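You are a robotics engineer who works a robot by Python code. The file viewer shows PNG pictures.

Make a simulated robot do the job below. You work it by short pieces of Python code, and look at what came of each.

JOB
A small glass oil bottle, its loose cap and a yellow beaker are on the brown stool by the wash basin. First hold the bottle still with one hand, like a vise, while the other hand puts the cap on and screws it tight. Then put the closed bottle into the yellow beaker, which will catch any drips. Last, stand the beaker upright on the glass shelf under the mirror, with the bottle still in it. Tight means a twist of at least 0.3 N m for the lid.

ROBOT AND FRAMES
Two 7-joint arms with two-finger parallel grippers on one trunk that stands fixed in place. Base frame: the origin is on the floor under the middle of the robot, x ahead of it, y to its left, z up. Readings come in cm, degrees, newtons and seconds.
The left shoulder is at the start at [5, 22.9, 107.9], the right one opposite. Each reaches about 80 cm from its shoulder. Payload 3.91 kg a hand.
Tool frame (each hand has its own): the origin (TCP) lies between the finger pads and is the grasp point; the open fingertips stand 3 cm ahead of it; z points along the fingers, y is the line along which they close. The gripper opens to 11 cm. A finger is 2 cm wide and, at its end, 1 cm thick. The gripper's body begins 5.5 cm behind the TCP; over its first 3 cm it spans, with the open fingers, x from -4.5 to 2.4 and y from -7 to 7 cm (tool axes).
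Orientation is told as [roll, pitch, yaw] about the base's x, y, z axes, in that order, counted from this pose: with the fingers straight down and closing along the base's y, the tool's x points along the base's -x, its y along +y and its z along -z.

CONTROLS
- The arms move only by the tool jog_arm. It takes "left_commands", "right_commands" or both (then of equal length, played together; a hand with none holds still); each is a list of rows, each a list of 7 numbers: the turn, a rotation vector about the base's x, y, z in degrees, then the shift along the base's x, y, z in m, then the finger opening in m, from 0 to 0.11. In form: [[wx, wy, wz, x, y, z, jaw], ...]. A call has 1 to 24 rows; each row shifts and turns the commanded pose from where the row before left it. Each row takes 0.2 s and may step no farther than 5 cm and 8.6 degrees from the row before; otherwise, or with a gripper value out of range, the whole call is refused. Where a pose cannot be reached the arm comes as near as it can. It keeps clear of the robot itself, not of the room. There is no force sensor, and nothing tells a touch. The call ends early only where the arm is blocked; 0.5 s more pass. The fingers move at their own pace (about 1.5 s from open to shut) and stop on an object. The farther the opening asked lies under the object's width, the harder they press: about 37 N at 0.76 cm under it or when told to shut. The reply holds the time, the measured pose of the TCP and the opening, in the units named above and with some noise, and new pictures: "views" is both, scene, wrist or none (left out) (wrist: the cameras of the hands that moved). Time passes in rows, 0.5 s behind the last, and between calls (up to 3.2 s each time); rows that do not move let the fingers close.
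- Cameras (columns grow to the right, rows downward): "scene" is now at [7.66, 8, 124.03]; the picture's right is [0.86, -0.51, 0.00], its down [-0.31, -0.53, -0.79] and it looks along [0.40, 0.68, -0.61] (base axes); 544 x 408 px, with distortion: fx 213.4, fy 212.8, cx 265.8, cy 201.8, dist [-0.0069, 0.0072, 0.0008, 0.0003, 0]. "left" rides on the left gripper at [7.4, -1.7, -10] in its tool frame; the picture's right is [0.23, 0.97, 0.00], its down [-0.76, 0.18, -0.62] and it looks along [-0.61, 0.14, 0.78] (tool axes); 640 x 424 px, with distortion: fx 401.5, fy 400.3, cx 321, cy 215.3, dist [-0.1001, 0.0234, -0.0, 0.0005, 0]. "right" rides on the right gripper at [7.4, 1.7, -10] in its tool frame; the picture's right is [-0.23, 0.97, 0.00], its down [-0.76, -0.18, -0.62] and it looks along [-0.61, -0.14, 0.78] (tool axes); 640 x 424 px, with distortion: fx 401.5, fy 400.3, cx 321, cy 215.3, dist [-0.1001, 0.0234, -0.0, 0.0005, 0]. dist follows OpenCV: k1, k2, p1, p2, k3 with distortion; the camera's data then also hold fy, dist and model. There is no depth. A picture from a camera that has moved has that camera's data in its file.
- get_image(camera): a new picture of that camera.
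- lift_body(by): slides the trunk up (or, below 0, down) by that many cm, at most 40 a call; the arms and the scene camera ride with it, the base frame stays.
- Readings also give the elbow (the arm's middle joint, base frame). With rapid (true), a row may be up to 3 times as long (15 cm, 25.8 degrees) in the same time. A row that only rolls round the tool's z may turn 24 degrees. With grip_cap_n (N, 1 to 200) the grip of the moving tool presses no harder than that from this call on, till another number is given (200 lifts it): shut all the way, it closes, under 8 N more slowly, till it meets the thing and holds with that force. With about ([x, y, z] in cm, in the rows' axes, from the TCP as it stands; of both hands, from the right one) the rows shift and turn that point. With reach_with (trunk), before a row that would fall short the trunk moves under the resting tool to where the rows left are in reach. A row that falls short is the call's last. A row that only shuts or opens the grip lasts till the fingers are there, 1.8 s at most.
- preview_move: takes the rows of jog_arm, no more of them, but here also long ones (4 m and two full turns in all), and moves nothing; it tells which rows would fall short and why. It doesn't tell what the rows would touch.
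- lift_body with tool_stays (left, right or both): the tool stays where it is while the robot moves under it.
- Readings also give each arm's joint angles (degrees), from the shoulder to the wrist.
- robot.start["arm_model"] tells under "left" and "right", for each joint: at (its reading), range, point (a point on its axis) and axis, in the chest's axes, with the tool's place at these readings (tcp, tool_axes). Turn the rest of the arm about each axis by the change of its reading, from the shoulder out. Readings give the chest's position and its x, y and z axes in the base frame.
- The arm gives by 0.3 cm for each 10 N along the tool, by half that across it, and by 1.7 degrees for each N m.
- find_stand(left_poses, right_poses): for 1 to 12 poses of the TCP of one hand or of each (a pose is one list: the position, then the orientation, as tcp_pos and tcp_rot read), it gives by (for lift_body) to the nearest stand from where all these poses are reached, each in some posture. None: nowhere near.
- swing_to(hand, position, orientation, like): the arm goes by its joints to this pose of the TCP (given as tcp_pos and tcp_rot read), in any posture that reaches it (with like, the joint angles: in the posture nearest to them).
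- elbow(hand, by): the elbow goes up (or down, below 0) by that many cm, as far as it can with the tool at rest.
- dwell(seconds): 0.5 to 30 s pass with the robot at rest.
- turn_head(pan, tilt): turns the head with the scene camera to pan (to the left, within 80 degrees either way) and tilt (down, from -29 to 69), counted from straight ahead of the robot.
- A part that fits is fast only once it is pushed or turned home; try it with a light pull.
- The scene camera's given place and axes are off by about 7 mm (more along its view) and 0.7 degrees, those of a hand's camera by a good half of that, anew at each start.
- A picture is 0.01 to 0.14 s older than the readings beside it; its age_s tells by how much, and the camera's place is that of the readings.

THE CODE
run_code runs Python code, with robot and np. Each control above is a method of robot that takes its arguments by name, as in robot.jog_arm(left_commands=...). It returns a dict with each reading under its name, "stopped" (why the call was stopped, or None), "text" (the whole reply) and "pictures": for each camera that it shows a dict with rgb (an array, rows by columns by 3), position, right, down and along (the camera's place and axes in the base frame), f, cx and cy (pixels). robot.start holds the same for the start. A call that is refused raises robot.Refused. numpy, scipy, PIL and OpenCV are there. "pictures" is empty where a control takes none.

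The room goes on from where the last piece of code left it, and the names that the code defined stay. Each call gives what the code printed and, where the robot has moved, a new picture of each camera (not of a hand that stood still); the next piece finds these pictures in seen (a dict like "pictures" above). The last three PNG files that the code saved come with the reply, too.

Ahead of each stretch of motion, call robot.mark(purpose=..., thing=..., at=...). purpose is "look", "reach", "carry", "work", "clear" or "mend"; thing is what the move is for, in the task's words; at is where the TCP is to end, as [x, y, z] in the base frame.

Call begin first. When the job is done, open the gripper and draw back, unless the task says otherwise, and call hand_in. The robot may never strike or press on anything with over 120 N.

Request:
begin()

```text
The code runs in /workdir/runs/start0.
t: 0.0
left_tcp_pos: [21.05, 28.15, 128.62]
left_tcp_rot: [0.0, 0.2, 0.0]
left_finger_gap: 11.0
left_joint angles: [21.3, 146.6, 23.3, 97.9, -21.2, 115.2, -153.6]
left_elbow: [-2.92, 38.85, 133.09]
right_tcp_pos: [28.6, 3.03, 127.38]
right_tcp_rot: [0.1, 0.1, 0.0]
right_finger_gap: 11.01
right_joint angles: [141.1, 4.3, -78.8, 70.6, -41.9, 115.2, -96.9]
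right_elbow: [24.43, -23.32, 132.36]
trunk travel left (down, up): [-29.9, 20.4]
chest position: [0.05, 0.03, 107.94]
chest axes: [[1.0, 0.0004, 0.0], [-0.0004, 1.0, 0.0], [0.0, 0.0, 1.0]]
head pan, tilt: [59.4, 37.7]
at 0 s; pictures: scene, right, left
```

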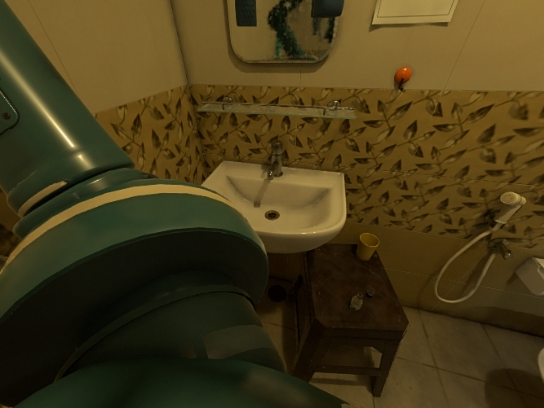

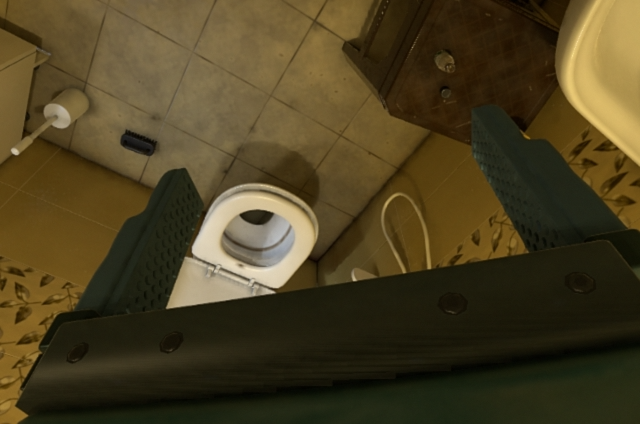

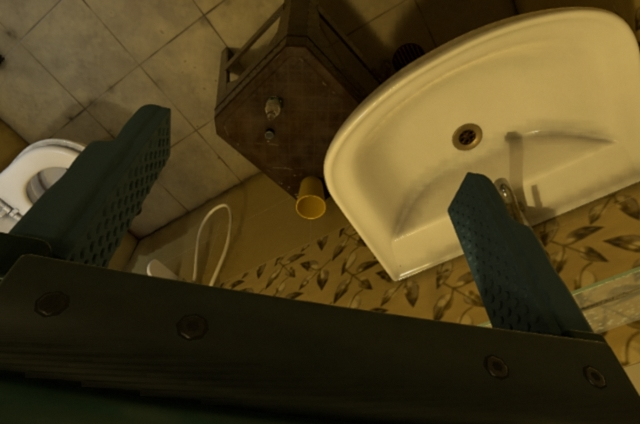

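```python
import json, os
from PIL import Image
import cv2
s=robot.start
for k,v in s.items():
    if k=='pictures':
        for c,p in v.items():
            print(c,{kk:(vv if kk!='rgb' else vv.shape) for kk,vv in p.items()})
    else: print(k, v)
print(os.getcwd(), os.listdir('.'))
P=s['pictures']
def crop(p,box,sc,name):
    im=Image.fromarray(np.asarray(p['rgb']).astype(np.uint8)).crop(box)
    im=im.resize((im.width*sc,im.height*sc),Image.BICUBIC)
    a=np.asarray(im).astype(float)
    a=(255*(a/255)**0.7).astype(np.uint8)
    Image.fromarray(a).save(name)
crop(P['scene'],(280,200,440,400),5,'a.png')
crop(P['left'],(200,30,360,230),5,'b.png')
crop(P['right'],(380,0,580,150),5,'c.png')
```

```text
stopped None
text t: 0.0
left_tcp_pos: [21.05, 28.15, 128.62]
left_tcp_rot: [0.0, 0.2, 0.0]
left_finger_gap: 11.0
left_joint angles: [21.3, 146.6, 23.3, 97.9, -21.2, 115.2, -153.6]
left_elbow: [-2.92, 38.85, 133.09]
right_tcp_pos: [28.6, 3.03, 127.38]
right_tcp_rot: [0.1, 0.1, 0.0]
right_finger_gap: 11.01
right_joint angles: [141.1, 4.3, -78.8, 70.6, -41.9, 115.2, -96.9]
right_elbow: [24.43, -23.32, 132.36]
trunk travel left (down, up): [-29.9, 20.4]
chest position: [0.05, 0.03, 107.94]
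chest axes: [[1.0, 0.0004, 0.0], [-0.0004, 1.0, 0.0], [0.0, 0.0, 1.0]]
head pan, tilt: [59.4, 37.7]
t 0.0
left_tcp_pos [21.05, 28.15, 128.62]
left_tcp_rot [0.0, 0.2, 0.0]
left_finger_gap 11.0
left_joint angles [21.3, 146.6, 23.3, 97.9, -21.2, 115.2, -153.6]
left_elbow [-2.92, 38.85, 133.09]
right_tcp_pos [28.6, 3.03, 127.38]
right_tcp_rot [0.1, 0.1, 0.0]
right_finger_gap 11.01
right_joint angles [141.1, 4.3, -78.8, 70.6, -41.9, 115.2, -96.9]
right_elbow [24.43, -23.32, 132.36]
trunk travel left (down, up) [-29.9, 20.4]
chest position [0.05, 0.03, 107.94]
chest axes [[1.0, 0.0004, 0.0], [-0.0004, 1.0, 0.0], [0.0, 0.0, 1.0]]
head pan, tilt [59.4, 37.7]
scene {'position': array([  7.66,   8.  , 124.03]), 'right': array([ 0.8606, -0.5093,  0.    ]), 'down': array([-0.3117, -0.5267, -0.7908]), 'along': array([ 0.4028,  0.6806, -0.612 ]), 'f': 213.4, 'cx': 265.8, 'cy': 201.8, 'fy': 212.8, 'dist': array([-0.0069,  0.0072,  0.0008,  0.0003,  0.    ]), 'model': 'radial', 'age_s': 0.037, 'rgb': (408, 544, 3)}
right {'position': array([ 21.4 ,   4.78, 137.44]), 'right': array([0.2269, 0.9739, 0.0013]), 'down': array([ 0.7615, -0.1783,  0.6232]), 'along': array([ 0.6072, -0.1404, -0.782 ]), 'f': 401.5, 'cx': 321.0, 'cy': 215.3, 'fy': 400.3, 'dist': array([-0.1001,  0.0234, -0.    ,  0.0005,  0.    ]), 'model': 'radial', 'age_s': 0.027, 'rgb': (424, 640, 3)}
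left {'position': array([ 13.68,  26.55, 138.54]), 'right': array([-2.283e-01,  9.736e-01,  8.000e-04]), 'down': array([0.7621, 0.1782, 0.6225]), 'along': array([ 0.6058,  0.1427, -0.7827]), 'f': 401.5, 'cx': 321.0, 'cy': 215.3, 'fy': 400.3, 'dist': array([-0.1001,  0.0234, -0.    ,  0.0005,  0.    ]), 'model': 'radial', 'age_s': 0.03, 'rgb': (424, 640, 3)}
arm_model {'left': {'at': [21.28, 146.63, 23.31, 97.91, -21.16, 115.16, -153.58], 'range': [[-66.0, 170.0], [-23.0, 147.0], [-147.0, 147.0], [2.0, 144.0], [-164.0, 164.0], [-115.0, 115.0], [-172.0, 172.0]], 'point': [[5.0, 16.46, 0.0], [5.0, 22.9, 0.0], [2.18, 28.02, 7.24], [-2.84, 39.29, 25.2], [4.56, 36.42, 30.95], [21.11, 28.2, 39.6], [21.1, 28.2, 34.1]], 'axis': [[0.0, -1.0, 0.0], [0.9318, 0.0, 0.3629], [0.303, -0.5501, -0.7782], [0.552, 0.7669, -0.3272], [-0.8111, 0.403, -0.4239], [0.445, 0.8955, -0.0003], [0.0013, -0.0004, 1.0]], 'slides': [False, False, False, False, False, False, False], 'tcp': [21.08, 28.21, 20.6], 'tool_axes': [[-1.0, 0.0001, 0.0013], [0.0001, 1.0, 0.0004], [-0.0013, 0.0004, -1.0]]}, 'right': {'at': [141.13, 4.28, -78.77, 70.62, -41.94, 115.16, -96.88], 'range': [[-66.0, 170.0], [-23.0, 147.0], [-147.0, 147.0], [2.0, 144.0], [-164.0, 164.0], [-115.0, 115.0], [-172.0, 172.0]], 'point': [[5.0, -16.46, 0.0], [5.0, -22.9, 0.0], [10.82, -23.59, 7.22], [24.19, -23.26, 24.43], [26.48, -15.43, 29.87], [28.68, 2.89, 38.58], [28.68, 2.9, 33.08]], 'axis': [[0.0, -1.0, 0.0], [0.7786, 0.0, -0.6276], [0.6258, -0.0747, 0.7764], [-0.7728, -0.1942, 0.6042], [0.108, 0.8979, 0.4268], [-0.9928, 0.1196, -0.0003], [0.0005, 0.0017, -1.0]], 'slides': [False, False, False, False, False, False, False], 'tcp': [28.69, 2.92, 19.58], 'tool_axes': [[-1.0, -0.0001, -0.0005], [-0.0001, 1.0, 0.0017], [0.0005, 0.0017, -1.0]]}}
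/workdir/runs/start0 ['now.json', '.link', '.new', '.mark', '.shown', 'printed.txt', 'pics']
at 0 s; pictures: a.png, b.png, c.png
```

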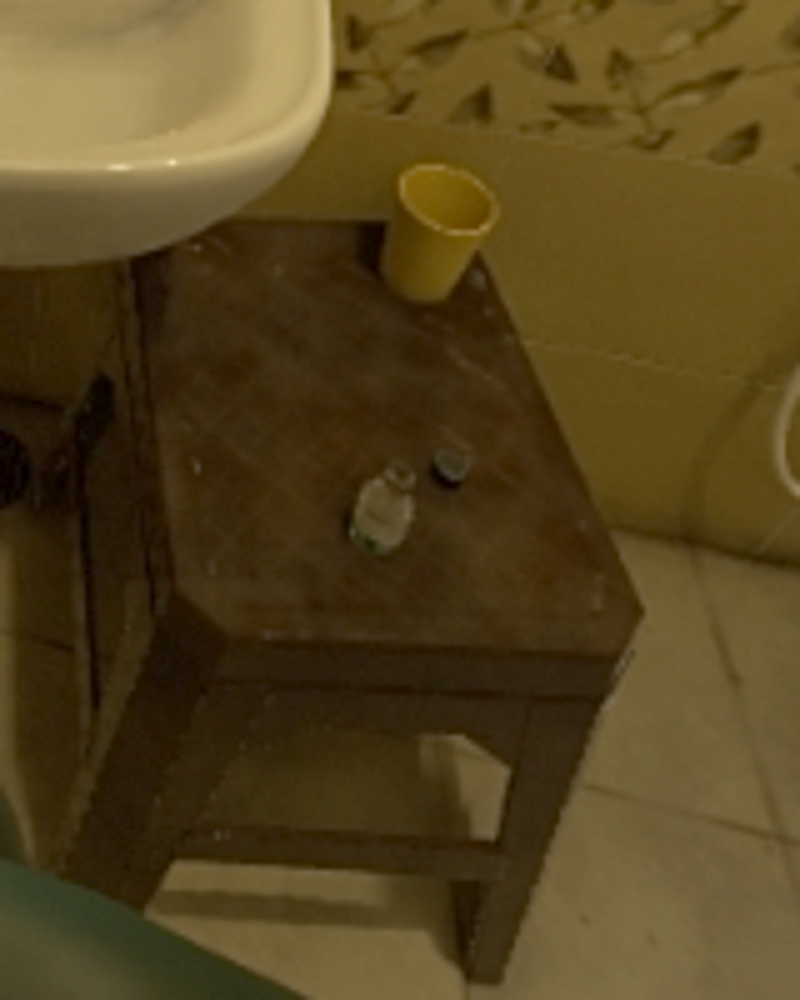

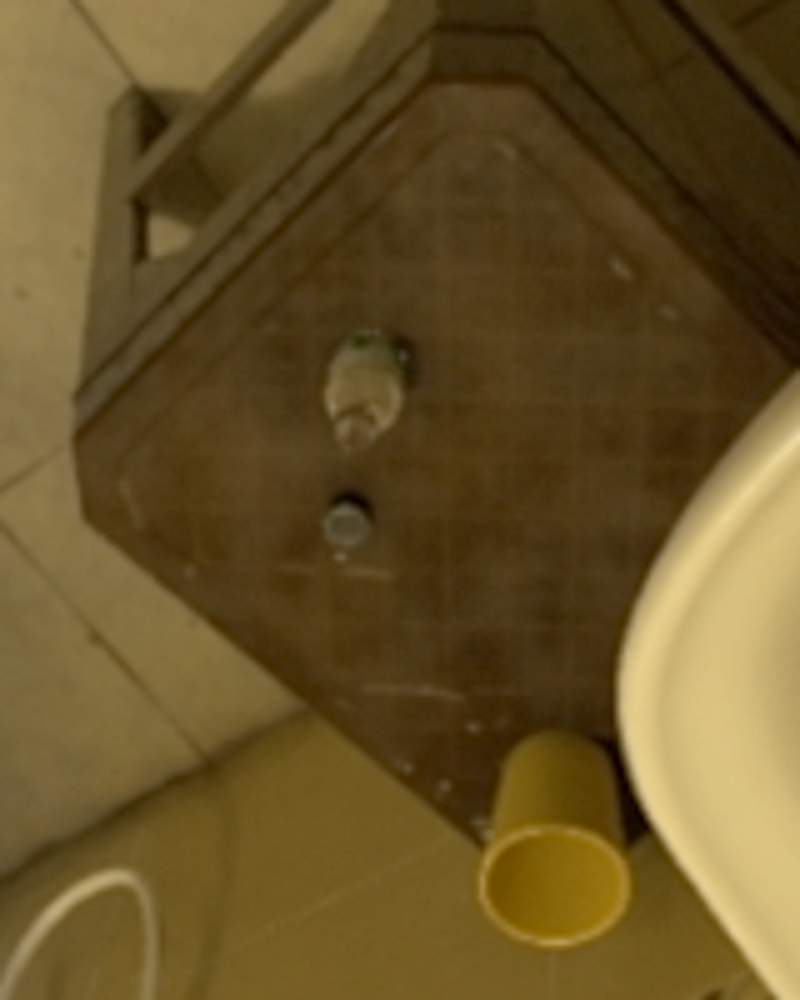

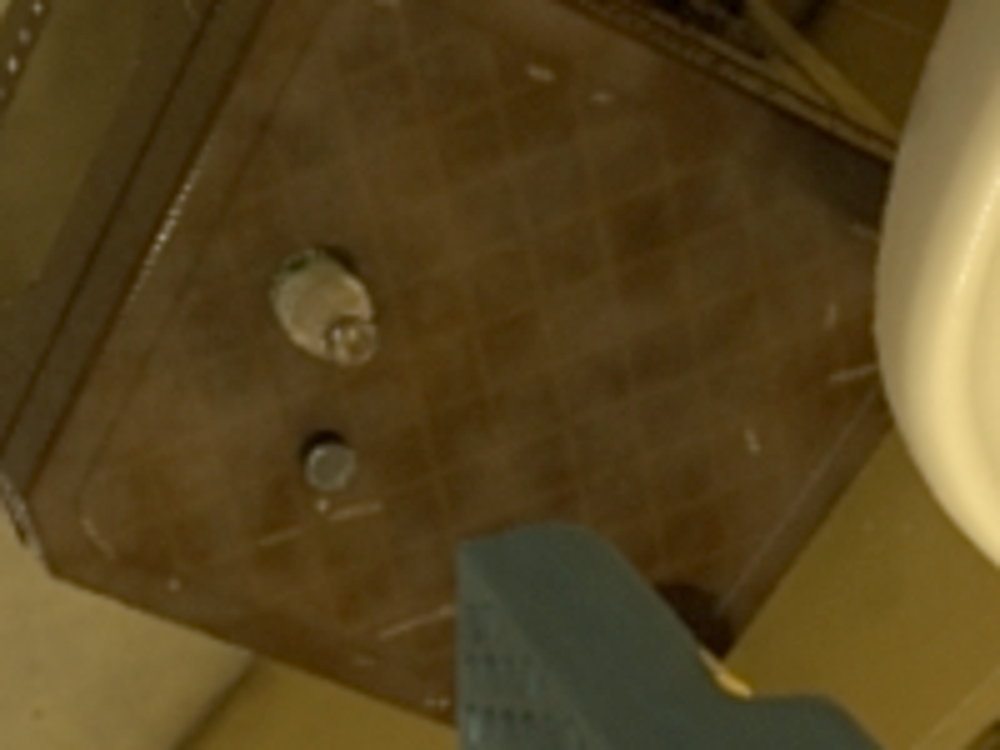

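```python
from scipy.spatial.transform import Rotation as Rot
from scipy.optimize import least_squares
np.set_printoptions(precision=2,suppress=True,linewidth=160)
def Kmat(p): return np.array([[p['f'],0,p['cx']],[0,p.get('fy',p['f']),p['cy']],[0,0,1.]])
def Rc(p):
    M=np.array([p['right'],p['down'],p['along']]).T
    u,_,vt=np.linalg.svd(M); return u@vt
def ray(p,uv):
    n=cv2.undistortPointsIter(np.array([[uv]],float),Kmat(p),np.array(p['dist'],float),None,None,(3,100,1e-9))[0,0]
    d=Rc(p)@np.array([n[0],n[1],1]); return np.array(p['position'],float),d/np.linalg.norm(d)
def proj(p,X):
    X=np.atleast_2d(np.array(X,float))
    Xc=(X-np.array(p['position']))@Rc(p)
    return cv2.projectPoints(Xc,np.zeros(3),np.zeros(3),Kmat(p),np.array(p['dist'],float))[0][:,0,:]
def tri(obs):
    A=np.zeros((3,3));b=np.zeros(3)
    for p,uv in obs:
        o,d=ray(p,uv);M=np.eye(3)-np.outer(d,d);A+=M;b+=M@o
    X=np.linalg.solve(A,b)
    return X,[np.round(proj(p,X)[0]-np.array(uv),1) for p,uv in obs]
def onz(p,uv,z):
    o,d=ray(p,uv);return o+d*(z-o[2])/d[2]
def cr(p,box,sc,name,g=0.7,pts=None):
    im=Image.fromarray(np.asarray(p['rgb']).astype(np.uint8)).crop(box)
    im=im.resize((im.width*sc,im.height*sc),Image.BICUBIC)
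    a=np.asarray(im).astype(float)
    a=np.ascontiguousarray((255*(a/255)**g).astype(np.uint8))
    if pts is not None:
        for q in pts:
            cv2.circle(a,(int(round((q[0]-box[0]+.5)*sc)),int(round((q[1]-box[1]+.5)*sc))),1,(255,0,0),-1)
    Image.fromarray(a).save(name)
def U(box,sc,x,y): return (box[0]+x/sc-.5,box[1]+y/sc-.5)
S0,L0,R0=P['scene'],P['left'],P['right']
a=lambda x,y:U((280,200),5,x,y); b=lambda x,y:U((200,30),5,x,y); c=lambda x,y:U((380,0),5,x,y)
print('cap top',tri([(S0,a(450,463)),(L0,b(347,523)),(R0,c(329,464))]))
print('bottle mouth',tri([(S0,a(399,475)),(L0,b(354,431)),(R0,c(351,342))]))
print('beaker rim',tri([(S0,a(448,199)),(L0,b(555,886))]))
print('stool corner A',tri([(S0,a(643,612)),(L0,b(84,515)),(R0,c(52,574))]))
print('stool corner B',tri([(S0,a(617,657)),(L0,b(75,440))]))
print('stool corner C',tri([(S0,a(228,640)),(L0,b(432,82))]))
print('stool corner D',tri([(S0,a(175,590)),(L0,b(525,82))]))
print('scratch',tri([(S0,a(197,465)),(L0,b(620,267)),(R0,c(540,73))]))
print('drain',tri([(S0,(272,214.5)),(L0,(467,136.5))]))
cr(S0,(180,0,380,260),4,'a.png')
cr(L0,(320,0,640,360),3,'b.png')
```

```text
cap top (array([60.18, 24.34, 51.26]), [array([-1.3, -0. ]), array([-1.2,  1.4]), array([-0.3, -0.2])])
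bottle mouth (array([52.53, 24.16, 57.03]), [array([-1. , -0.1]), array([-0.8,  1.2]), array([-0.5, -0.3])])
beaker rim (array([73.62, 37.72, 58.86]), [array([-0.9,  0.1]), array([-1. ,  0.9])])
stool corner A (array([63.51, 11.51, 49.67]), [array([-1.9, -0.4]), array([-1.4,  1.6]), array([-0.7, -0.4])])
stool corner B (array([59.72, 10.66, 49.24]), [array([-1.8, -0. ]), array([-1.5,  1.3])])
stool corner C (array([40.03, 24.51, 46.8 ]), [array([-1.3,  0.1]), array([-1.3,  1.5])])
stool corner D (array([38.85, 28.55, 47.59]), [array([-1.1,  0.1]), array([-1.1,  1.3])])
scratch (array([45.84, 34.52, 48.59]), [array([-1.2, -0.3]), array([-1. ,  1.6]), array([-1.1, -0.4])])
drain (array([43.32, 63.71, 66.21]), [array([-0.6,  0.1]), array([-0.8,  0.9])])
at 0 s; pictures: a.png, b.png
```

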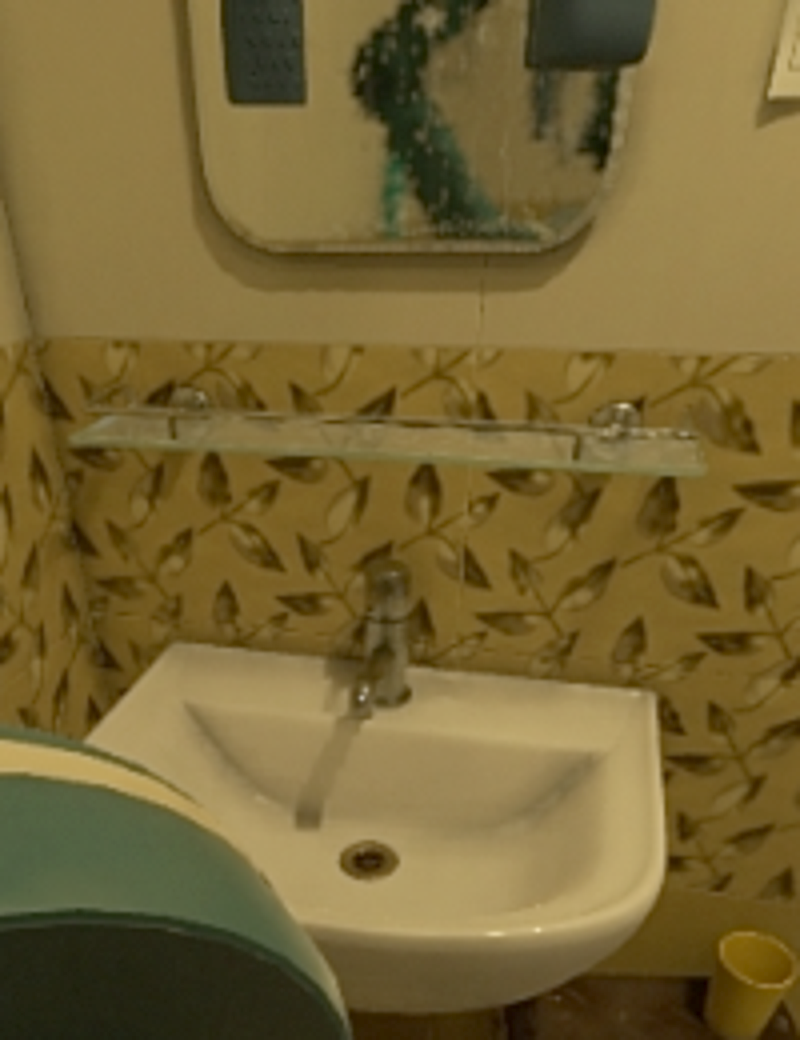

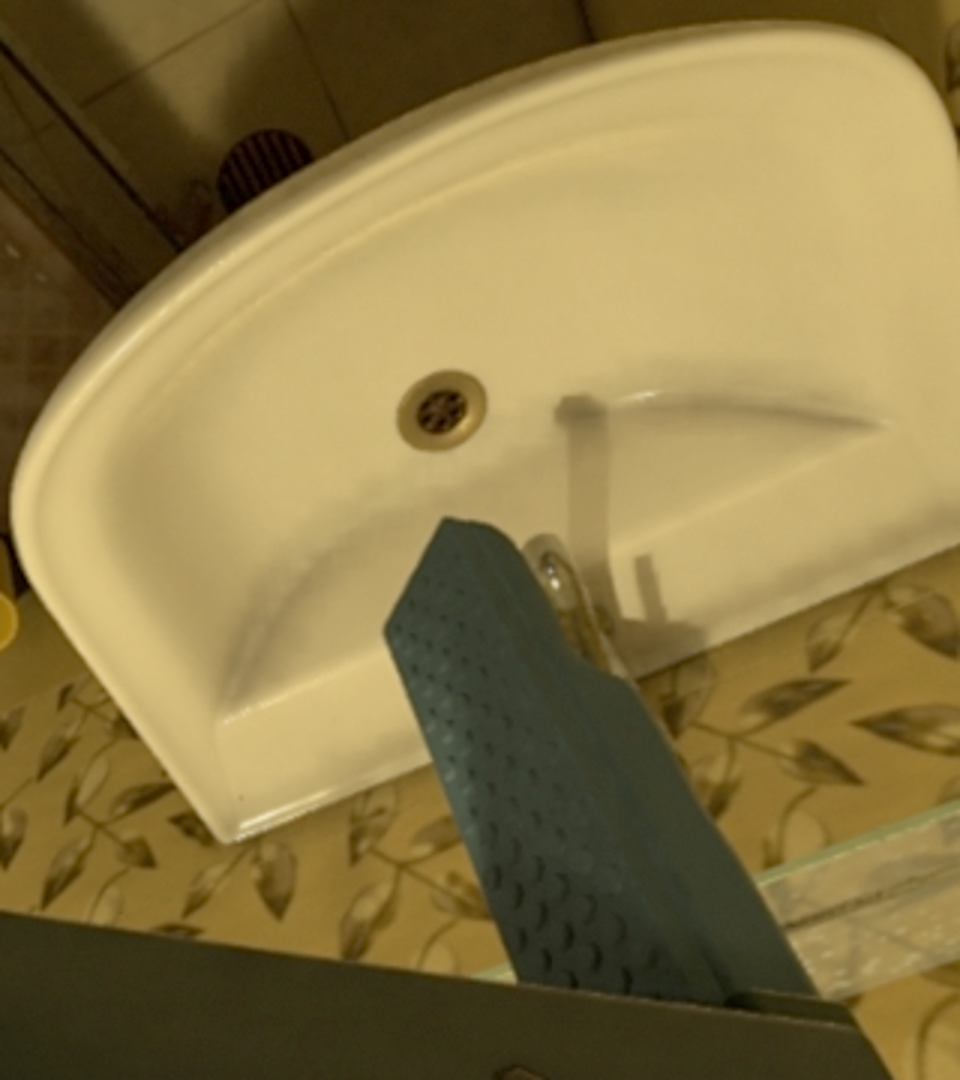

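```python
a2=lambda x,y:U((180,0),4,x,y); b2=lambda x,y:U((320,0),3,x,y)
print('basin back right',tri([(S0,a2(655,690)),(L0,b2(228,843))]))
print('basin inner right',tri([(S0,a2(597,756)),(L0,b2(222,715))]))
print('basin inner left',tri([(S0,a2(187,703)),(L0,b2(885,427))]))
print('spout',tri([(S0,a2(360,697)),(L0,b2(549,565))]))
for z in (78,80,82):
    print(z,'back corners',onz(S0,a2(655,690),z),onz(S0,a2(172,645),z))
for q in [(325,170),(327,150),(340,125),(360,100),(400,70),(450,42),(500,22),(560,10),(600,10),(625,25),(640,60),(330,195),(360,237),(395,280)]:
    print(q,onz(L0,q,80))
for z in (100,104,108,110):
    print(z,'shelf',onz(S0,a2(70,440),z),onz(S0,a2(705,470),z),onz(S0,a2(695,440),z),'L',onz(L0,b2(760,878),z),onz(L0,b2(958,803),z),onz(L0,b2(475,975),z))
cr(S0,(185,80,375,135),6,'a.png')
cr(L0,(460,240,640,380),6,'b.png')
cr(R0,(0,0,640,424),2,'c.png')
```

```text
basin back right (array([71.19, 55.9 , 81.91]), [array([-0.6,  0.2]), array([-0.7,  0.7])])
basin inner right (array([61.55, 52.67, 79.4 ]), [array([ 0.5, -0.1]), array([ 0.7, -0.7])])
basin inner left (array([33.14, 84.89, 77.16]), [array([-0.7,  0.1]), array([-1.4,  1.2])])
spout (array([42.  , 63.35, 86.11]), [array([ 0.2, -0. ]), array([ 0.3, -0.3])])
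78 back corners [77.39 60.31 78.  ] [36.54 96.77 78.  ]
80 back corners [74.36 58.04 80.  ] [35.29 92.92 80.  ]
82 back corners [71.33 55.77 82.  ] [34.03 89.06 82.  ]
(325, 170) [49.17 35.62 80.  ]
(327, 150) [45.3  35.03 80.  ]
(340, 125) [40.43 35.97 80.  ]
(360, 100) [35.67 37.87 80.  ]
(400, 70) [29.81 42.26 80.  ]
(450, 42) [24.22 47.82 80.  ]
(500, 22) [19.87 53.55 80.  ]
(560, 10) [16.13 61.04 80.  ]
(600, 10) [14.53 66.64 80.  ]
(625, 25) [15.24 71.5  80.  ]
(640, 60) [18.89 77.13 80.  ]
(330, 195) [54.09 37.73 80.  ]
(360, 237) [62.54 45.86 80.  ]
(395, 280) [72.74 56.81 80.  ]
100 shelf [ 30.99 104.32 100.  ] [ 79.95  62.87 100.  ] [ 87.58  70.8  100.  ] L [ 49.39  74.32 100.  ] [ 42.4   81.15 100.  ] [ 59.73  63.35 100.  ]
104 shelf [ 27.1   88.29 104.  ] [ 67.92  53.73 104.  ] [ 74.28  60.34 104.  ] L [ 45.68  69.36 104.  ] [ 39.42  75.48 104.  ] [ 54.95  59.53 104.  ]
108 shelf [ 23.22  72.25 108.  ] [ 55.88  44.6  108.  ] [ 60.97  49.89 108.  ] L [ 41.98  64.4  108.  ] [ 36.44  69.82 108.  ] [ 50.17  55.71 108.  ]
110 shelf [ 21.28  64.24 110.  ] [ 49.87  40.03 110.  ] [ 54.32  44.66 110.  ] L [ 40.12  61.92 110.  ] [ 34.95  66.98 110.  ] [ 47.78  53.8  110.  ]
at 0 s; pictures: a.png, b.png, c.png
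```

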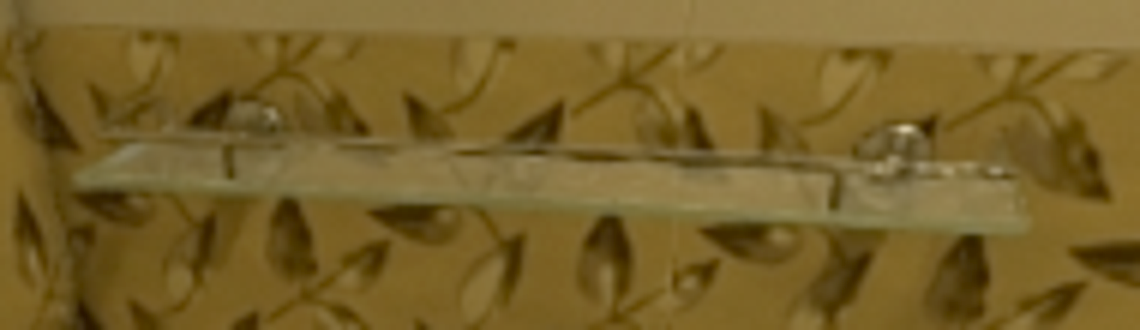

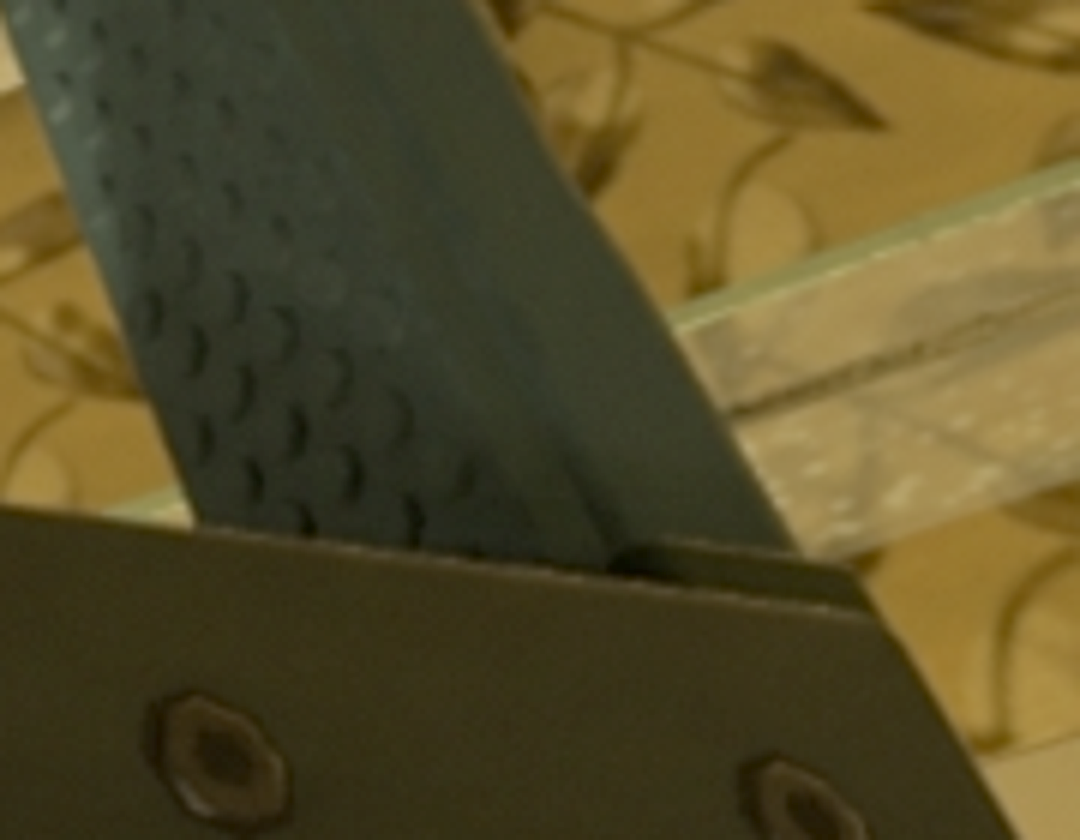

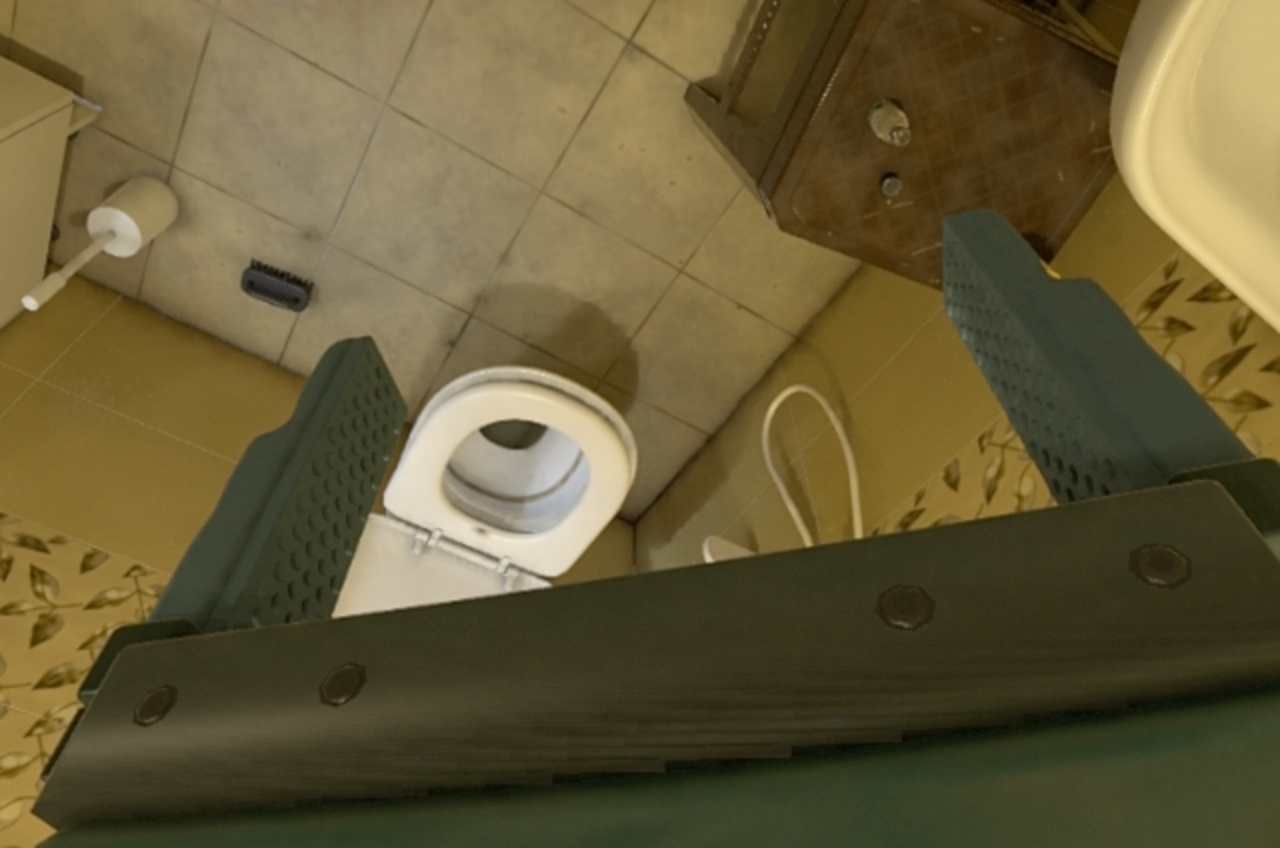

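```python
AM=s['arm_model']
def fk(side,q,cz):
    m=AM[side]; R=np.eye(3); t=np.zeros(3); pts=[]; axs=[]
    for i in range(7):
        ax=np.array(m['axis'][i],float); ax/=np.linalg.norm(ax); p=np.array(m['point'][i],float)
        pts.append(R@p+t+[0,0,cz]); axs.append(R@ax)
        Ri=Rot.from_rotvec(ax*np.radians(q[i]-m['at'][i])).as_matrix()
        t=R@(p-Ri@p)+t; R=R@Ri
    return R@np.array(m['tcp'])+t+[0,0,cz], R@np.array(m['tool_axes']).T, np.array(pts), np.array(axs)
RZ=np.diag([-1.,1,-1])
def rpy2R(r): return Rot.from_euler('xyz',r,degrees=True).as_matrix()@RZ
def R2rpy(R): return Rot.from_matrix(R@RZ).as_euler('xyz',degrees=True)
def toolR(yaw,tilt,roll=0):
    # fingers point down, leaned forward by tilt toward heading yaw; camera on the upper/far side if roll=180
    return Rot.from_euler('z',yaw,degrees=True).as_matrix()@Rot.from_euler('y',-tilt,degrees=True).as_matrix()@RZ@Rot.from_euler('z',roll,degrees=True).as_matrix()
for side in ('left','right'):
    q=list(AM[side]['at'])
    for j4 in (2,10,20,30,60,90):
        q[3]=j4; p,R,pts,ax=fk(side,q,0); print(side,j4,np.linalg.norm(pts[5]-pts[1]))
print(fk('left',[0,0,0,0,0,0,0],0)[:3]);print(fk('right',[0,0,0,0,0,0,0],0)[:3])
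# finger geometry from the right camera
Rr=rpy2R(s['right_tcp_rot']); pr=np.array(s['right_tcp_pos'])
def tool_on(p,uv,R,t,axis,val):
    o,d=ray(p,uv); o=R.T@(o-t); d=R.T@d; return o+d*(val-o[axis])/d[axis]
for q in [(945,217),(985,210),(1010,220),(1057,278),(1092,280),(1160,350),(1245,455),(1170,478)]:
    print(q,tool_on(R0,(q[0]/2,q[1]/2),Rr,pr,0,1.0))
for q in [(945,217),(945,290),(1060,500),(1170,478)]:
    print('inner',q,tool_on(R0,(q[0]/2,q[1]/2),Rr,pr,1,5.5))
for q in [(370,337),(407,410),(333,615),(205,630)]:
    print('inner-',q,tool_on(R0,(q[0]/2,q[1]/2),Rr,pr,1,-5.5))
print('wall foot',onz(R0,(430,131.5),0),onz(R0,(317.5,260),0),onz(R0,(400,169),0))
print('wall foot S',onz(S0,(402,305.5),0),onz(S0,(540,336),0))
r=robot.preview_move(left_commands=[[0,0,0,0.2,0,-0.2,0.05]])
print(r)
```

```text
left 2 61.06200589699528
left 10 61.117914158733285
left 20 60.76929281014381
left 30 59.958307669542414
left 60 54.83024739668877
left 90 45.96719943024852
right 2 61.06735606809195
right 10 61.12334101790829
right 20 60.774777621360144
right 30 59.9638079021623
right 60 54.83553871147371
right 90 45.97191127259798
(array([  5.01,  22.9 , -80.  ]), array([[-1.,  0., -0.],
       [ 0.,  1., -0.],
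       [ 0., -0., -1.]]), array([[  5.  ,  16.46,   0.  ],
       [  5.  ,  22.9 ,   0.  ],
       [  5.  ,  22.9 ,  -9.31],
       [  7.  ,  22.9 , -31.  ],
       [  5.01,  22.9 , -40.6 ],
       [  5.01,  22.89, -61.  ],
       [  5.01,  22.9 , -66.5 ]]))
(array([  5.  , -22.91, -80.01]), array([[-1.,  0.,  0.],
       [ 0.,  1., -0.],
       [-0., -0., -1.]]), array([[  5.  , -16.46,   0.  ],
       [  5.  , -22.9 ,   0.  ],
       [  5.  , -22.9 ,  -9.3 ],
       [  7.  , -22.9 , -31.  ],
       [  5.  , -22.9 , -40.6 ],
       [  4.99, -22.9 , -61.01],
       [  4.99, -22.91, -66.51]]))
(945, 217) [1.   5.35 2.05]
(985, 210) [1.   5.99 2.03]
(1010, 220) [1.   6.22 1.54]
(1057, 278) [ 1.    6.18 -0.36]
(1092, 280) [ 1.    6.57 -0.57]
(1160, 350) [ 1.    6.62 -2.32]
(1245, 455) [ 1.    6.54 -4.23]
(1170, 478) [ 1.    5.72 -4.36]
inner (945, 217) [0.74 5.5  2.56]
inner (945, 290) [-0.71  5.5   2.59]
inner (1060, 500) [-0.98  5.5  -2.59]
inner (1170, 478) [ 1.34  5.5  -4.67]
inner- (370, 337) [ 0.18 -5.5   3.6 ]
inner- (407, 410) [-1.71 -5.5   3.59]
inner- (333, 615) [-1.75 -5.5  -1.91]
inner- (205, 630) [ 0.55 -5.5  -3.94]
wall foot [97.85 29.56  0.  ] [154.59 -27.8    0.  ] [112.07  16.51   0.  ]
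wall foot S [107.2   20.32  -0.  ] [153.74 -24.54   0.  ]
{'stopped': None, 'text': 'every row is in reach', 'every row is in reach': '', 'pictures': {}}
at 0 s; pictures: scene
```

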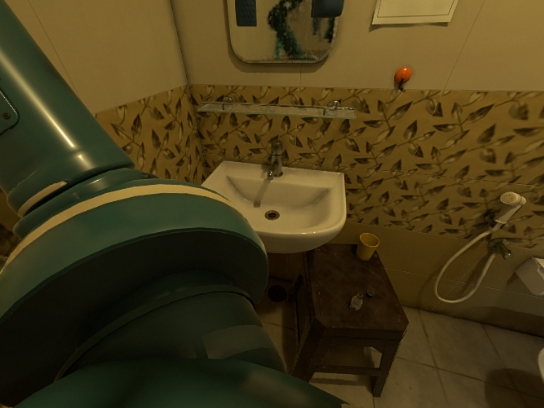

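```python
def ik(side,pos,R,cz,q0,w=0.002,elb=None):
    lo,hi=np.array(AM[side]['range']).T
    q0=np.clip(np.array(q0,float),lo+.5,hi-.5)
    def f(q):
        p,Rq,pts,_=fk(side,q,cz)
        e=[p-pos,Rot.from_matrix(Rq@R.T).as_rotvec()*30,w*(q-q0)]
        if elb is not None: e.append(0.02*(pts[3]-elb))
        return np.concatenate(e)
    r=least_squares(f,q0,bounds=(lo,hi),max_nfev=80)
    return r.x,np.linalg.norm(r.fun[:6])
rim=np.array([(72.7,56.8),(62.5,45.9),(54,37.7),(49.2,35.3),(45.3,34.8),(40.4,35.8),(35.7,37.7),(29.8,42.2),(24.2,47.8),(19.9,53.5),(16,61),(14.5,66.6),(15.2,71.5),(18.9,77.1),(35,93)],np.float32)
def dbasin(p):
    d=-cv2.pointPolygonTest(rim.reshape(-1,1,2),(float(p[0]),float(p[1])),True)
    dz=max(p[2]-82,0,68-p[2])
    return np.hypot(max(d,0),dz) if (d>0 or dz>0) else d
def armclear(side,q,cz):
    p,R,pts,_=fk(side,q,cz)
    ch=[pts[1],pts[3],pts[5],p-6*R[:,2]]
    return min(dbasin(ch[i]+(ch[i+1]-ch[i])*t) for i in range(3) for t in np.linspace(0,1,12))
rng=np.random.default_rng(0)
def sols(side,pos,R,cz,n=40):
    lo,hi=np.array(AM[side]['range']).T; out=[]
    for i in range(n):
        q,e=ik(side,np.array(pos,float),R,cz,rng.uniform(lo,hi),w=0.0005)
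        if e<0.1 and all(np.abs(q-o).max()>15 for o in out): out.append(q)
    out.sort(key=lambda q:fk(side,q,cz)[2][3][2])
    for q in out: print('  ',np.round(q),'elbow',fk(side,q,cz)[2][3],'clear',round(armclear(side,q,cz),1))
    return out
cz=88
print('right vise');sols('right',[51.6,23,52.7],toolR(55,80,180),cz)
print('left cap');sols('left',[60.2,24.3,52.5],toolR(0,0,0),cz)
print('left bottle');sols('left',[52.5,24.2,59],toolR(0,0,0),cz);
```

```text
right vise
   [ 22. -23. -28.  50.  77. -18.  92.] elbow [17.4  -9.92 62.65] clear 22.1
   [  22.  -23.  -28.   50. -103.   18.  -89.] elbow [17.4  -9.92 62.65] clear 22.1
   [  33.  -12.  -57.   50.  -58.    4. -102.] elbow [ 22.1  -14.62  63.42] clear 22.1
   [  34.  -12.  -60.   50.  -33.    3. -123.] elbow [ 22.65 -14.98  63.69] clear 22.1
   [ 35. -11. -62.  50. 164.  -2.  42.] elbow [ 22.92 -15.14  63.83] clear 22.1
   [  36.  -11.  -64.   50. -164.   -2.   12.] elbow [ 23.31 -15.37  64.06] clear 22.1
   [  36.  -11.  -64.   50.   20.    2. -172.] elbow [ 23.36 -15.4   64.09] clear 22.1
   [  37.  -10.  -66.   50. -143.   -3.   -7.] elbow [ 23.63 -15.54  64.25] clear 22.1
   [ 37. -10. -66.  50.  38.   3. 172.] elbow [ 23.63 -15.54  64.25] clear 22.1
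   [  40.   -9.  -72.   50. -108.   -6.  -35.] elbow [ 24.82 -16.09  65.07] clear 22.1
   [ 47.  -8. -88.  50.  94.  13. 139.] elbow [ 27.36 -16.68  67.34] clear 22.1
   [ 51.  -8. -95.  50. -80. -17. -39.] elbow [ 28.43 -16.64  68.58] clear 22.1
   [  69.  -16. -135.   50.  -53.  -35.  -21.] elbow [ 31.85 -12.9   76.  ] clear 22.1
left cap
   [ 51.  -0.   5.  46.  -4. -97.  -3.] elbow [30.22 22.84 69.85] clear 11.2
   [ 51.  -5.  16.  46. 164.  96. 172.] elbow [30.39 20.63 70.24] clear 12.2
   [ 53.  -9.  26.  46. -26. -95. -12.] elbow [30.62 18.96 70.87] clear 12.8
   [ 56.  16. -39.  46.  40. -91.  14.] elbow [30.78 30.42 72.38] clear 7.2
   [ 57. -15.  43.  46. 138.  91. 162.] elbow [31.21 16.43 72.62] clear 13.5
   [  62.   22.  -60.   46. -121.   85. -160.] elbow [31.55 32.65 75.16] clear 5.5
   [ 65. -20.  68.  46. 116.  83. 156.] elbow [32.28 14.1  76.02] clear 14.2
   [ 72. -21.  86.  46. 101.  77. 154.] elbow [33.14 13.45 78.84] clear 14.3
   [ 76.  24. -97.  46.  90. -72.  23.] elbow [33.22 33.73 80.84] clear 4.4
   [ 78. -21. 102.  46.  87.  71. 154.] elbow [33.9  13.61 81.39] clear 14.4
   [  83.   22. -116.   46.  -74.   65. -158.] elbow [34.08 32.92 83.62] clear 4.7
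   [ 83. -19. 117.  46.  74.  65. 155.] elbow [34.57 14.39 83.69] clear 14.3
   [  84.   22. -119.   46.  109.  -64.   22.] elbow [34.22 32.7  84.09] clear 4.9
   [  88.   19. -132.   46.  -59.   59. -161.] elbow [34.78 31.47 85.86] clear 5.9
   [  92.  -11.  147.   46. -138.  -55.  -18.] elbow [35.64 17.81 87.59] clear 13.5
left bottle
   [  45.  -23.   33.   82.  -41. -111.  -28.] elbow [26.72 11.79 68.76] clear 11.6
   [ 45. -23.  33.  82. 139. 111. 152.] elbow [26.72 11.79 68.77] clear 11.6
   [  45.   27.  -33.   82.   44. -110.   27.] elbow [26.18 35.87 69.33] clear 5.5
   [  49.   31.  -41.   82. -129.  106. -150.] elbow [26.51 37.64 71.11] clear 4.3
   [ 56.  36. -55.  82.  61. -98.  35.] elbow [27.16 40.   74.53] clear 2.6
   [  58.   38.  -59.   82. -116.   97. -144.] elbow [27.35 40.46 75.45] clear 2.2
   [ 79.  42. -92.  82.  83. -80.  41.] elbow [28.97 42.12 83.41] clear 0.6
   [  95.   39. -117.   82.  -82.   67. -139.] elbow [30.28 40.9  89.45] clear 3.3
   [ 102.   35. -128.   82.  105.  -61.   40.] elbow [30.87 39.6  92.1 ] clear 4.7
   [ 111.   27. -147.   82.  -57.   50. -146.] elbow [31.91 35.84 96.56] clear 6.9
   [111. -23. 147.  82.  56.  49. 144.] elbow [32.64 11.78 96.82] clear 11.6
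   [ 111.  -23.  147.   82. -124.  -49.  -36.] elbow [32.64 11.78 96.82] clear 11.6
at 0 s; pictures: none, as the robot has not moved
```

```python
print('room corner', [ (z,onz(S0,(189,84),z)) for z in (106,108,110)])
def onplane(p,uv,n,c):
    o,d=ray(p,uv); n=np.array(n,float); return o+d*(c-n@o)/(n@d)
print('corner on wall',onplane(S0,(189,84),[1,1,0],128),onplane(S0,(206,160),[1,1,0],128))
zc=onplane(S0,(189,84),[1,1,0],128)[2]
print('left wall pt',onz(S0,(95,113),zc))
print('mirror bottom',onplane(S0,(250,62),[1,1,0],126),onplane(S0,(315,62),[1,1,0],126))
def simswing(side,q0,q1,cz,n=11):
    p0=fk(side,q0,cz)[0];p1=fk(side,q1,cz)[0];u=(p1-p0)/np.linalg.norm(p1-p0);md=0
    for t in np.linspace(0,1,n):
        q=np.array(q0)+(np.array(q1)-np.array(q0))*t;p,R,pts,_=fk(side,q,cz)
        v=p-p0;dev=np.linalg.norm(v-u*np.clip(v@u,0,np.linalg.norm(p1-p0)));md=max(md,dev)
        print('  ',round(t,1),'tcp',p,'z',R[:,2],'elb',pts[3],'dev',round(dev,1),'clr',round(armclear(side,q,cz),1))
qL0=np.array(AM['left']['at']);qR0=np.array(AM['right']['at'])
cz=107.94
for q0 in ([45,-8,-80,60,-80,-15,-45],[45,-8,-80,60,-20,15,-110],[60,-8,-100,70,-60,-20,-30]):
    qR1,e=ik('right',np.array([44,12,73.]),toolR(55,70,180),cz,q0,w=0.01);print('R',qR1,e)
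simswing('right',qR0,qR1,cz)
for q0 in ([50,-3,5,70,0,-105,160],[50,10,-30,70,-150,105,20],[100,25,-140,70,-57,50,20]):
    qL1,e=ik('left',np.array([55,22,85.]),toolR(165,0,0),cz,q0,w=0.01);print('L',qL1,e)
    simswing('left',qL0,qL1,cz)
```

```text
room corner [(106, array([ 35.34, 128.76, 106.  ])), (108, array([ 32.27, 115.36, 108.  ])), (110, array([ 29.2 , 101.97, 110.  ]))]
corner on wall [ 28.61  99.39 110.38] [29.41 98.59 79.43]
left wall pt [  0.03  71.64 110.38]
mirror bottom [ 44.96  81.04 117.81] [ 59.52  66.48 118.19]
R [  63.63   14.8  -113.42   91.95  -33.97  -32.45  -71.75] 0.04796102092216297
R [  42.23   18.37  -86.1    91.99  -15.88  -22.83 -114.66] 0.02377158461569703
R [  72.32   10.07 -124.99   91.98  -36.07  -38.22  -57.66] 0.03030562795256049
   0.0 tcp [ 28.69   2.92 127.52] z [ 0.  0. -1.] elb [ 24.19 -23.26 132.37] dev 0.0 clr 62.2
   0.1 tcp [ 32.61   7.   122.69] z [-0.09  0.19 -0.98] elb [ 27.09 -23.55 129.78] dev 4.0 clr 55.8
   0.2 tcp [ 36.15  10.68 117.77] z [-0.14  0.38 -0.91] elb [ 29.64 -23.85 126.84] dev 7.4 clr 49.6
   0.3 tcp [ 39.33  13.8  112.72] z [-0.17  0.54 -0.82] elb [ 31.8  -24.16 123.61] dev 10.2 clr 43.4
   0.4 tcp [ 42.12  16.21 107.47] z [-0.15  0.68 -0.72] elb [ 33.53 -24.49 120.13] dev 12.1 clr 37.5
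   0.5 tcp [ 44.44  17.81 101.99] z [-0.09  0.79 -0.61] elb [ 34.81 -24.83 116.47] dev 13.1 clr 32.1
   0.6 tcp [46.15 18.52 96.27] z [ 0.    0.86 -0.51] elb [ 35.62 -25.18 112.68] dev 12.9 clr 27.6
   0.7 tcp [47.11 18.28 90.35] z [ 0.12  0.89 -0.43] elb [ 35.94 -25.55 108.82] dev 11.6 clr 24.5
   0.8 tcp [47.15 17.09 84.37] z [ 0.26  0.89 -0.38] elb [ 35.78 -25.92 104.96] dev 9.0 clr 23.5
   0.9 tcp [46.15 14.97 78.5 ] z [ 0.4   0.85 -0.35] elb [ 35.13 -26.31 101.17] dev 5.1 clr 25.0
   1.0 tcp [44.01 12.   72.99] z [ 0.54  0.77 -0.34] elb [ 34.01 -26.71  97.49] dev 0.0 clr 27.8
L [  54.04  -23.     31.6    76.4   -43.25 -115.    140.38] 0.39925820358782893
   0.0 tcp [ 21.08  28.21 128.54] z [-0.  0. -1.] elb [ -2.84  39.29 133.14] dev 0.0 clr 40.6
   0.1 tcp [ 27.32  29.35 131.48] z [ 0.41 -0.44 -0.8 ] elb [ -1.82  46.24 127.27] dev 6.8 clr 40.6
   0.2 tcp [ 31.65  32.98 137.82] z [ 0.65 -0.7  -0.28] elb [  0.65  51.17 120.06] dev 14.8 clr 39.6
   0.3 tcp [ 33.88  41.2  143.7 ] z [ 0.68 -0.65  0.33] elb [  4.49  53.66 112.27] dev 23.7 clr 33.2
   0.4 tcp [ 35.45  53.17 144.8 ] z [ 0.59 -0.28  0.76] elb [  9.39  53.48 104.7 ] dev 33.1 clr 24.5
   0.5 tcp [ 38.32  65.17 138.62] z [0.47 0.26 0.84] elb [14.86 50.66 98.08] dev 42.0 clr 17.1
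   0.6 tcp [ 43.57  72.32 125.78] z [0.41 0.72 0.56] elb [20.29 45.44 93.  ] dev 48.3 clr 11.9
   0.7 tcp [ 50.41  70.82 109.79] z [0.42 0.9  0.04] elb [25.04 38.26 89.85] dev 47.4 clr 10.0
   0.8 tcp [56.4  59.85 95.36] z [ 0.42  0.76 -0.5 ] elb [28.47 29.76 88.78] dev 37.4 clr 11.5
   0.9 tcp [58.63 41.99 86.45] z [ 0.29  0.39 -0.87] elb [30.05 20.66 89.71] dev 20.2 clr 9.7
   1.0 tcp [55.3  22.11 84.8 ] z [ 0.  0. -1.] elb [29.43 11.75 92.32] dev 0.0 clr 17.0
L [  54.93   22.43  -34.17   77.21 -134.98  115.     12.74] 0.01206332100622754
   0.0 tcp [ 21.08  28.21 128.54] z [-0.  0. -1.] elb [ -2.84  39.29 133.14] dev 0.0 clr 40.6
   0.1 tcp [ 22.92  36.02 127.1 ] z [ 0.09 -0.08 -0.99] elb [ -2.46  44.7  128.78] dev 8.0 clr 40.6
   0.2 tcp [ 25.22  42.86 123.47] z [ 0.15 -0.16 -0.98] elb [ -1.1   49.03 123.59] dev 15.3 clr 40.5
   0.3 tcp [ 28.18  48.01 118.06] z [ 0.17 -0.21 -0.96] elb [  1.24  52.08 117.93] dev 21.1 clr 38.5
   0.4 tcp [ 31.82  50.93 111.49] z [ 0.15 -0.26 -0.95] elb [  4.5   53.67 112.18] dev 24.9 clr 33.1
   0.5 tcp [ 36.02  51.32 104.51] z [ 0.11 -0.28 -0.95] elb [  8.51  53.74 106.7 ] dev 26.3 clr 26.6
   0.6 tcp [40.52 49.17 97.88] z [ 0.06 -0.29 -0.96] elb [ 13.03  52.28 101.83] dev 25.1 clr 20.9
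   0.7 tcp [44.99 44.74 92.24] z [ 0.   -0.26 -0.97] elb [17.75 49.37 97.84] dev 21.5 clr 16.0
   0.8 tcp [49.1  38.42 88.04] z [-0.04 -0.2  -0.98] elb [22.34 45.15 94.92] dev 15.9 clr 11.9
   0.9 tcp [52.53 30.69 85.59] z [-0.05 -0.11 -0.99] elb [26.45 39.83 93.17] dev 8.6 clr 10.8
   1.0 tcp [55.01 22.   84.99] z [ 0. -0. -1.] elb [29.76 33.69 92.59] dev 0.0 clr 12.6
L [ 113.23   25.79 -139.26   77.22  -56.89   60.58   18.19] 0.003996252273872581
   0.0 tcp [ 21.08  28.21 128.54] z [-0.  0. -1.] elb [ -2.84  39.29 133.14] dev 0.0 clr 40.6
   0.1 tcp [ 22.83  36.32 126.46] z [ 0.13 -0.27 -0.95] elb [ -4.4   44.82 127.84] dev 8.4 clr 40.6
   0.2 tcp [ 25.66  42.57 121.57] z [ 0.22 -0.49 -0.85] elb [ -3.93  49.23 121.8 ] dev 15.2 clr 40.5
   0.3 tcp [ 29.99  45.54 114.83] z [ 0.24 -0.64 -0.72] elb [ -1.33  52.26 115.88] dev 19.1 clr 37.2
   0.4 tcp [ 35.4   44.6  107.61] z [ 0.21 -0.75 -0.63] elb [  3.12  53.77 110.88] dev 19.2 clr 29.4
   0.5 tcp [ 40.84  40.13 101.03] z [ 0.12 -0.8  -0.59] elb [  8.87  53.72 107.48] dev 15.7 clr 22.6
   0.6 tcp [45.2  33.54 95.52] z [ 0.01 -0.79 -0.61] elb [ 15.18  52.19 106.05] dev 9.9 clr 17.2
   0.7 tcp [48.02 26.81 90.96] z [-0.09 -0.71 -0.7 ] elb [ 21.26  49.34 106.69] dev 4.2 clr 13.8
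   0.8 tcp [49.81 21.95 87.23] z [-0.15 -0.54 -0.83] elb [ 26.39  45.4  109.18] dev 2.8 clr 14.4
   0.9 tcp [51.78 20.27 84.8 ] z [-0.13 -0.3  -0.95] elb [ 30.01  40.6  113.07] dev 3.3 clr 16.1
   1.0 tcp [55. 22. 85.] z [ 0. -0. -1.] elb [ 31.77  35.2  117.78] dev 0.0 clr 17.1
at 0 s; pictures: none, as the robot has not moved
```

```python
def avg(cam,n=6):
    ps=[]
    for i in range(n):
        r=robot.get_image(camera=cam); ps.append(r['pictures'][cam])
    p=dict(ps[-1]); p['rgb']=np.mean([np.asarray(x['rgb'],float) for x in ps],0)
    for k in ('position','right','down','along'): p[k]=np.mean([x[k] for x in ps],0)
    return p
def cr(p,box,sc,name,g=0.7,pts=None,gain=1.0):
    a=np.asarray(p['rgb'],np.float32)[box[1]:box[3],box[0]:box[2]]
    a=cv2.resize(a,None,fx=sc,fy=sc,interpolation=cv2.INTER_CUBIC)
    a=np.ascontiguousarray((255*np.clip(a*gain/255,0,1)**g).astype(np.uint8))
    if pts is not None:
        for q in pts:
            cv2.circle(a,(int(round((q[0]-box[0]+.5)*sc)),int(round((q[1]-box[1]+.5)*sc))),1,(255,0,0),-1)
    if name: Image.fromarray(a).save(name)
    return a
S0=avg('scene');L0=avg('left');R0=avg('right')
print(S0['position'],L0['position'],R0['position'])
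cr(S0,(270,220,544,408),4,'a.png',gain=1.5)
cr(L0,(0,0,340,260),3,'b.png',gain=1.3)
cr(R0,(200,0,600,260),3,'c.png',gain=1.2)
```

```text
[  7.66   8.   124.03] [ 13.68  26.55 138.54] [ 21.4    4.78 137.44]
at 0 s; pictures: a.png, b.png, c.png
```

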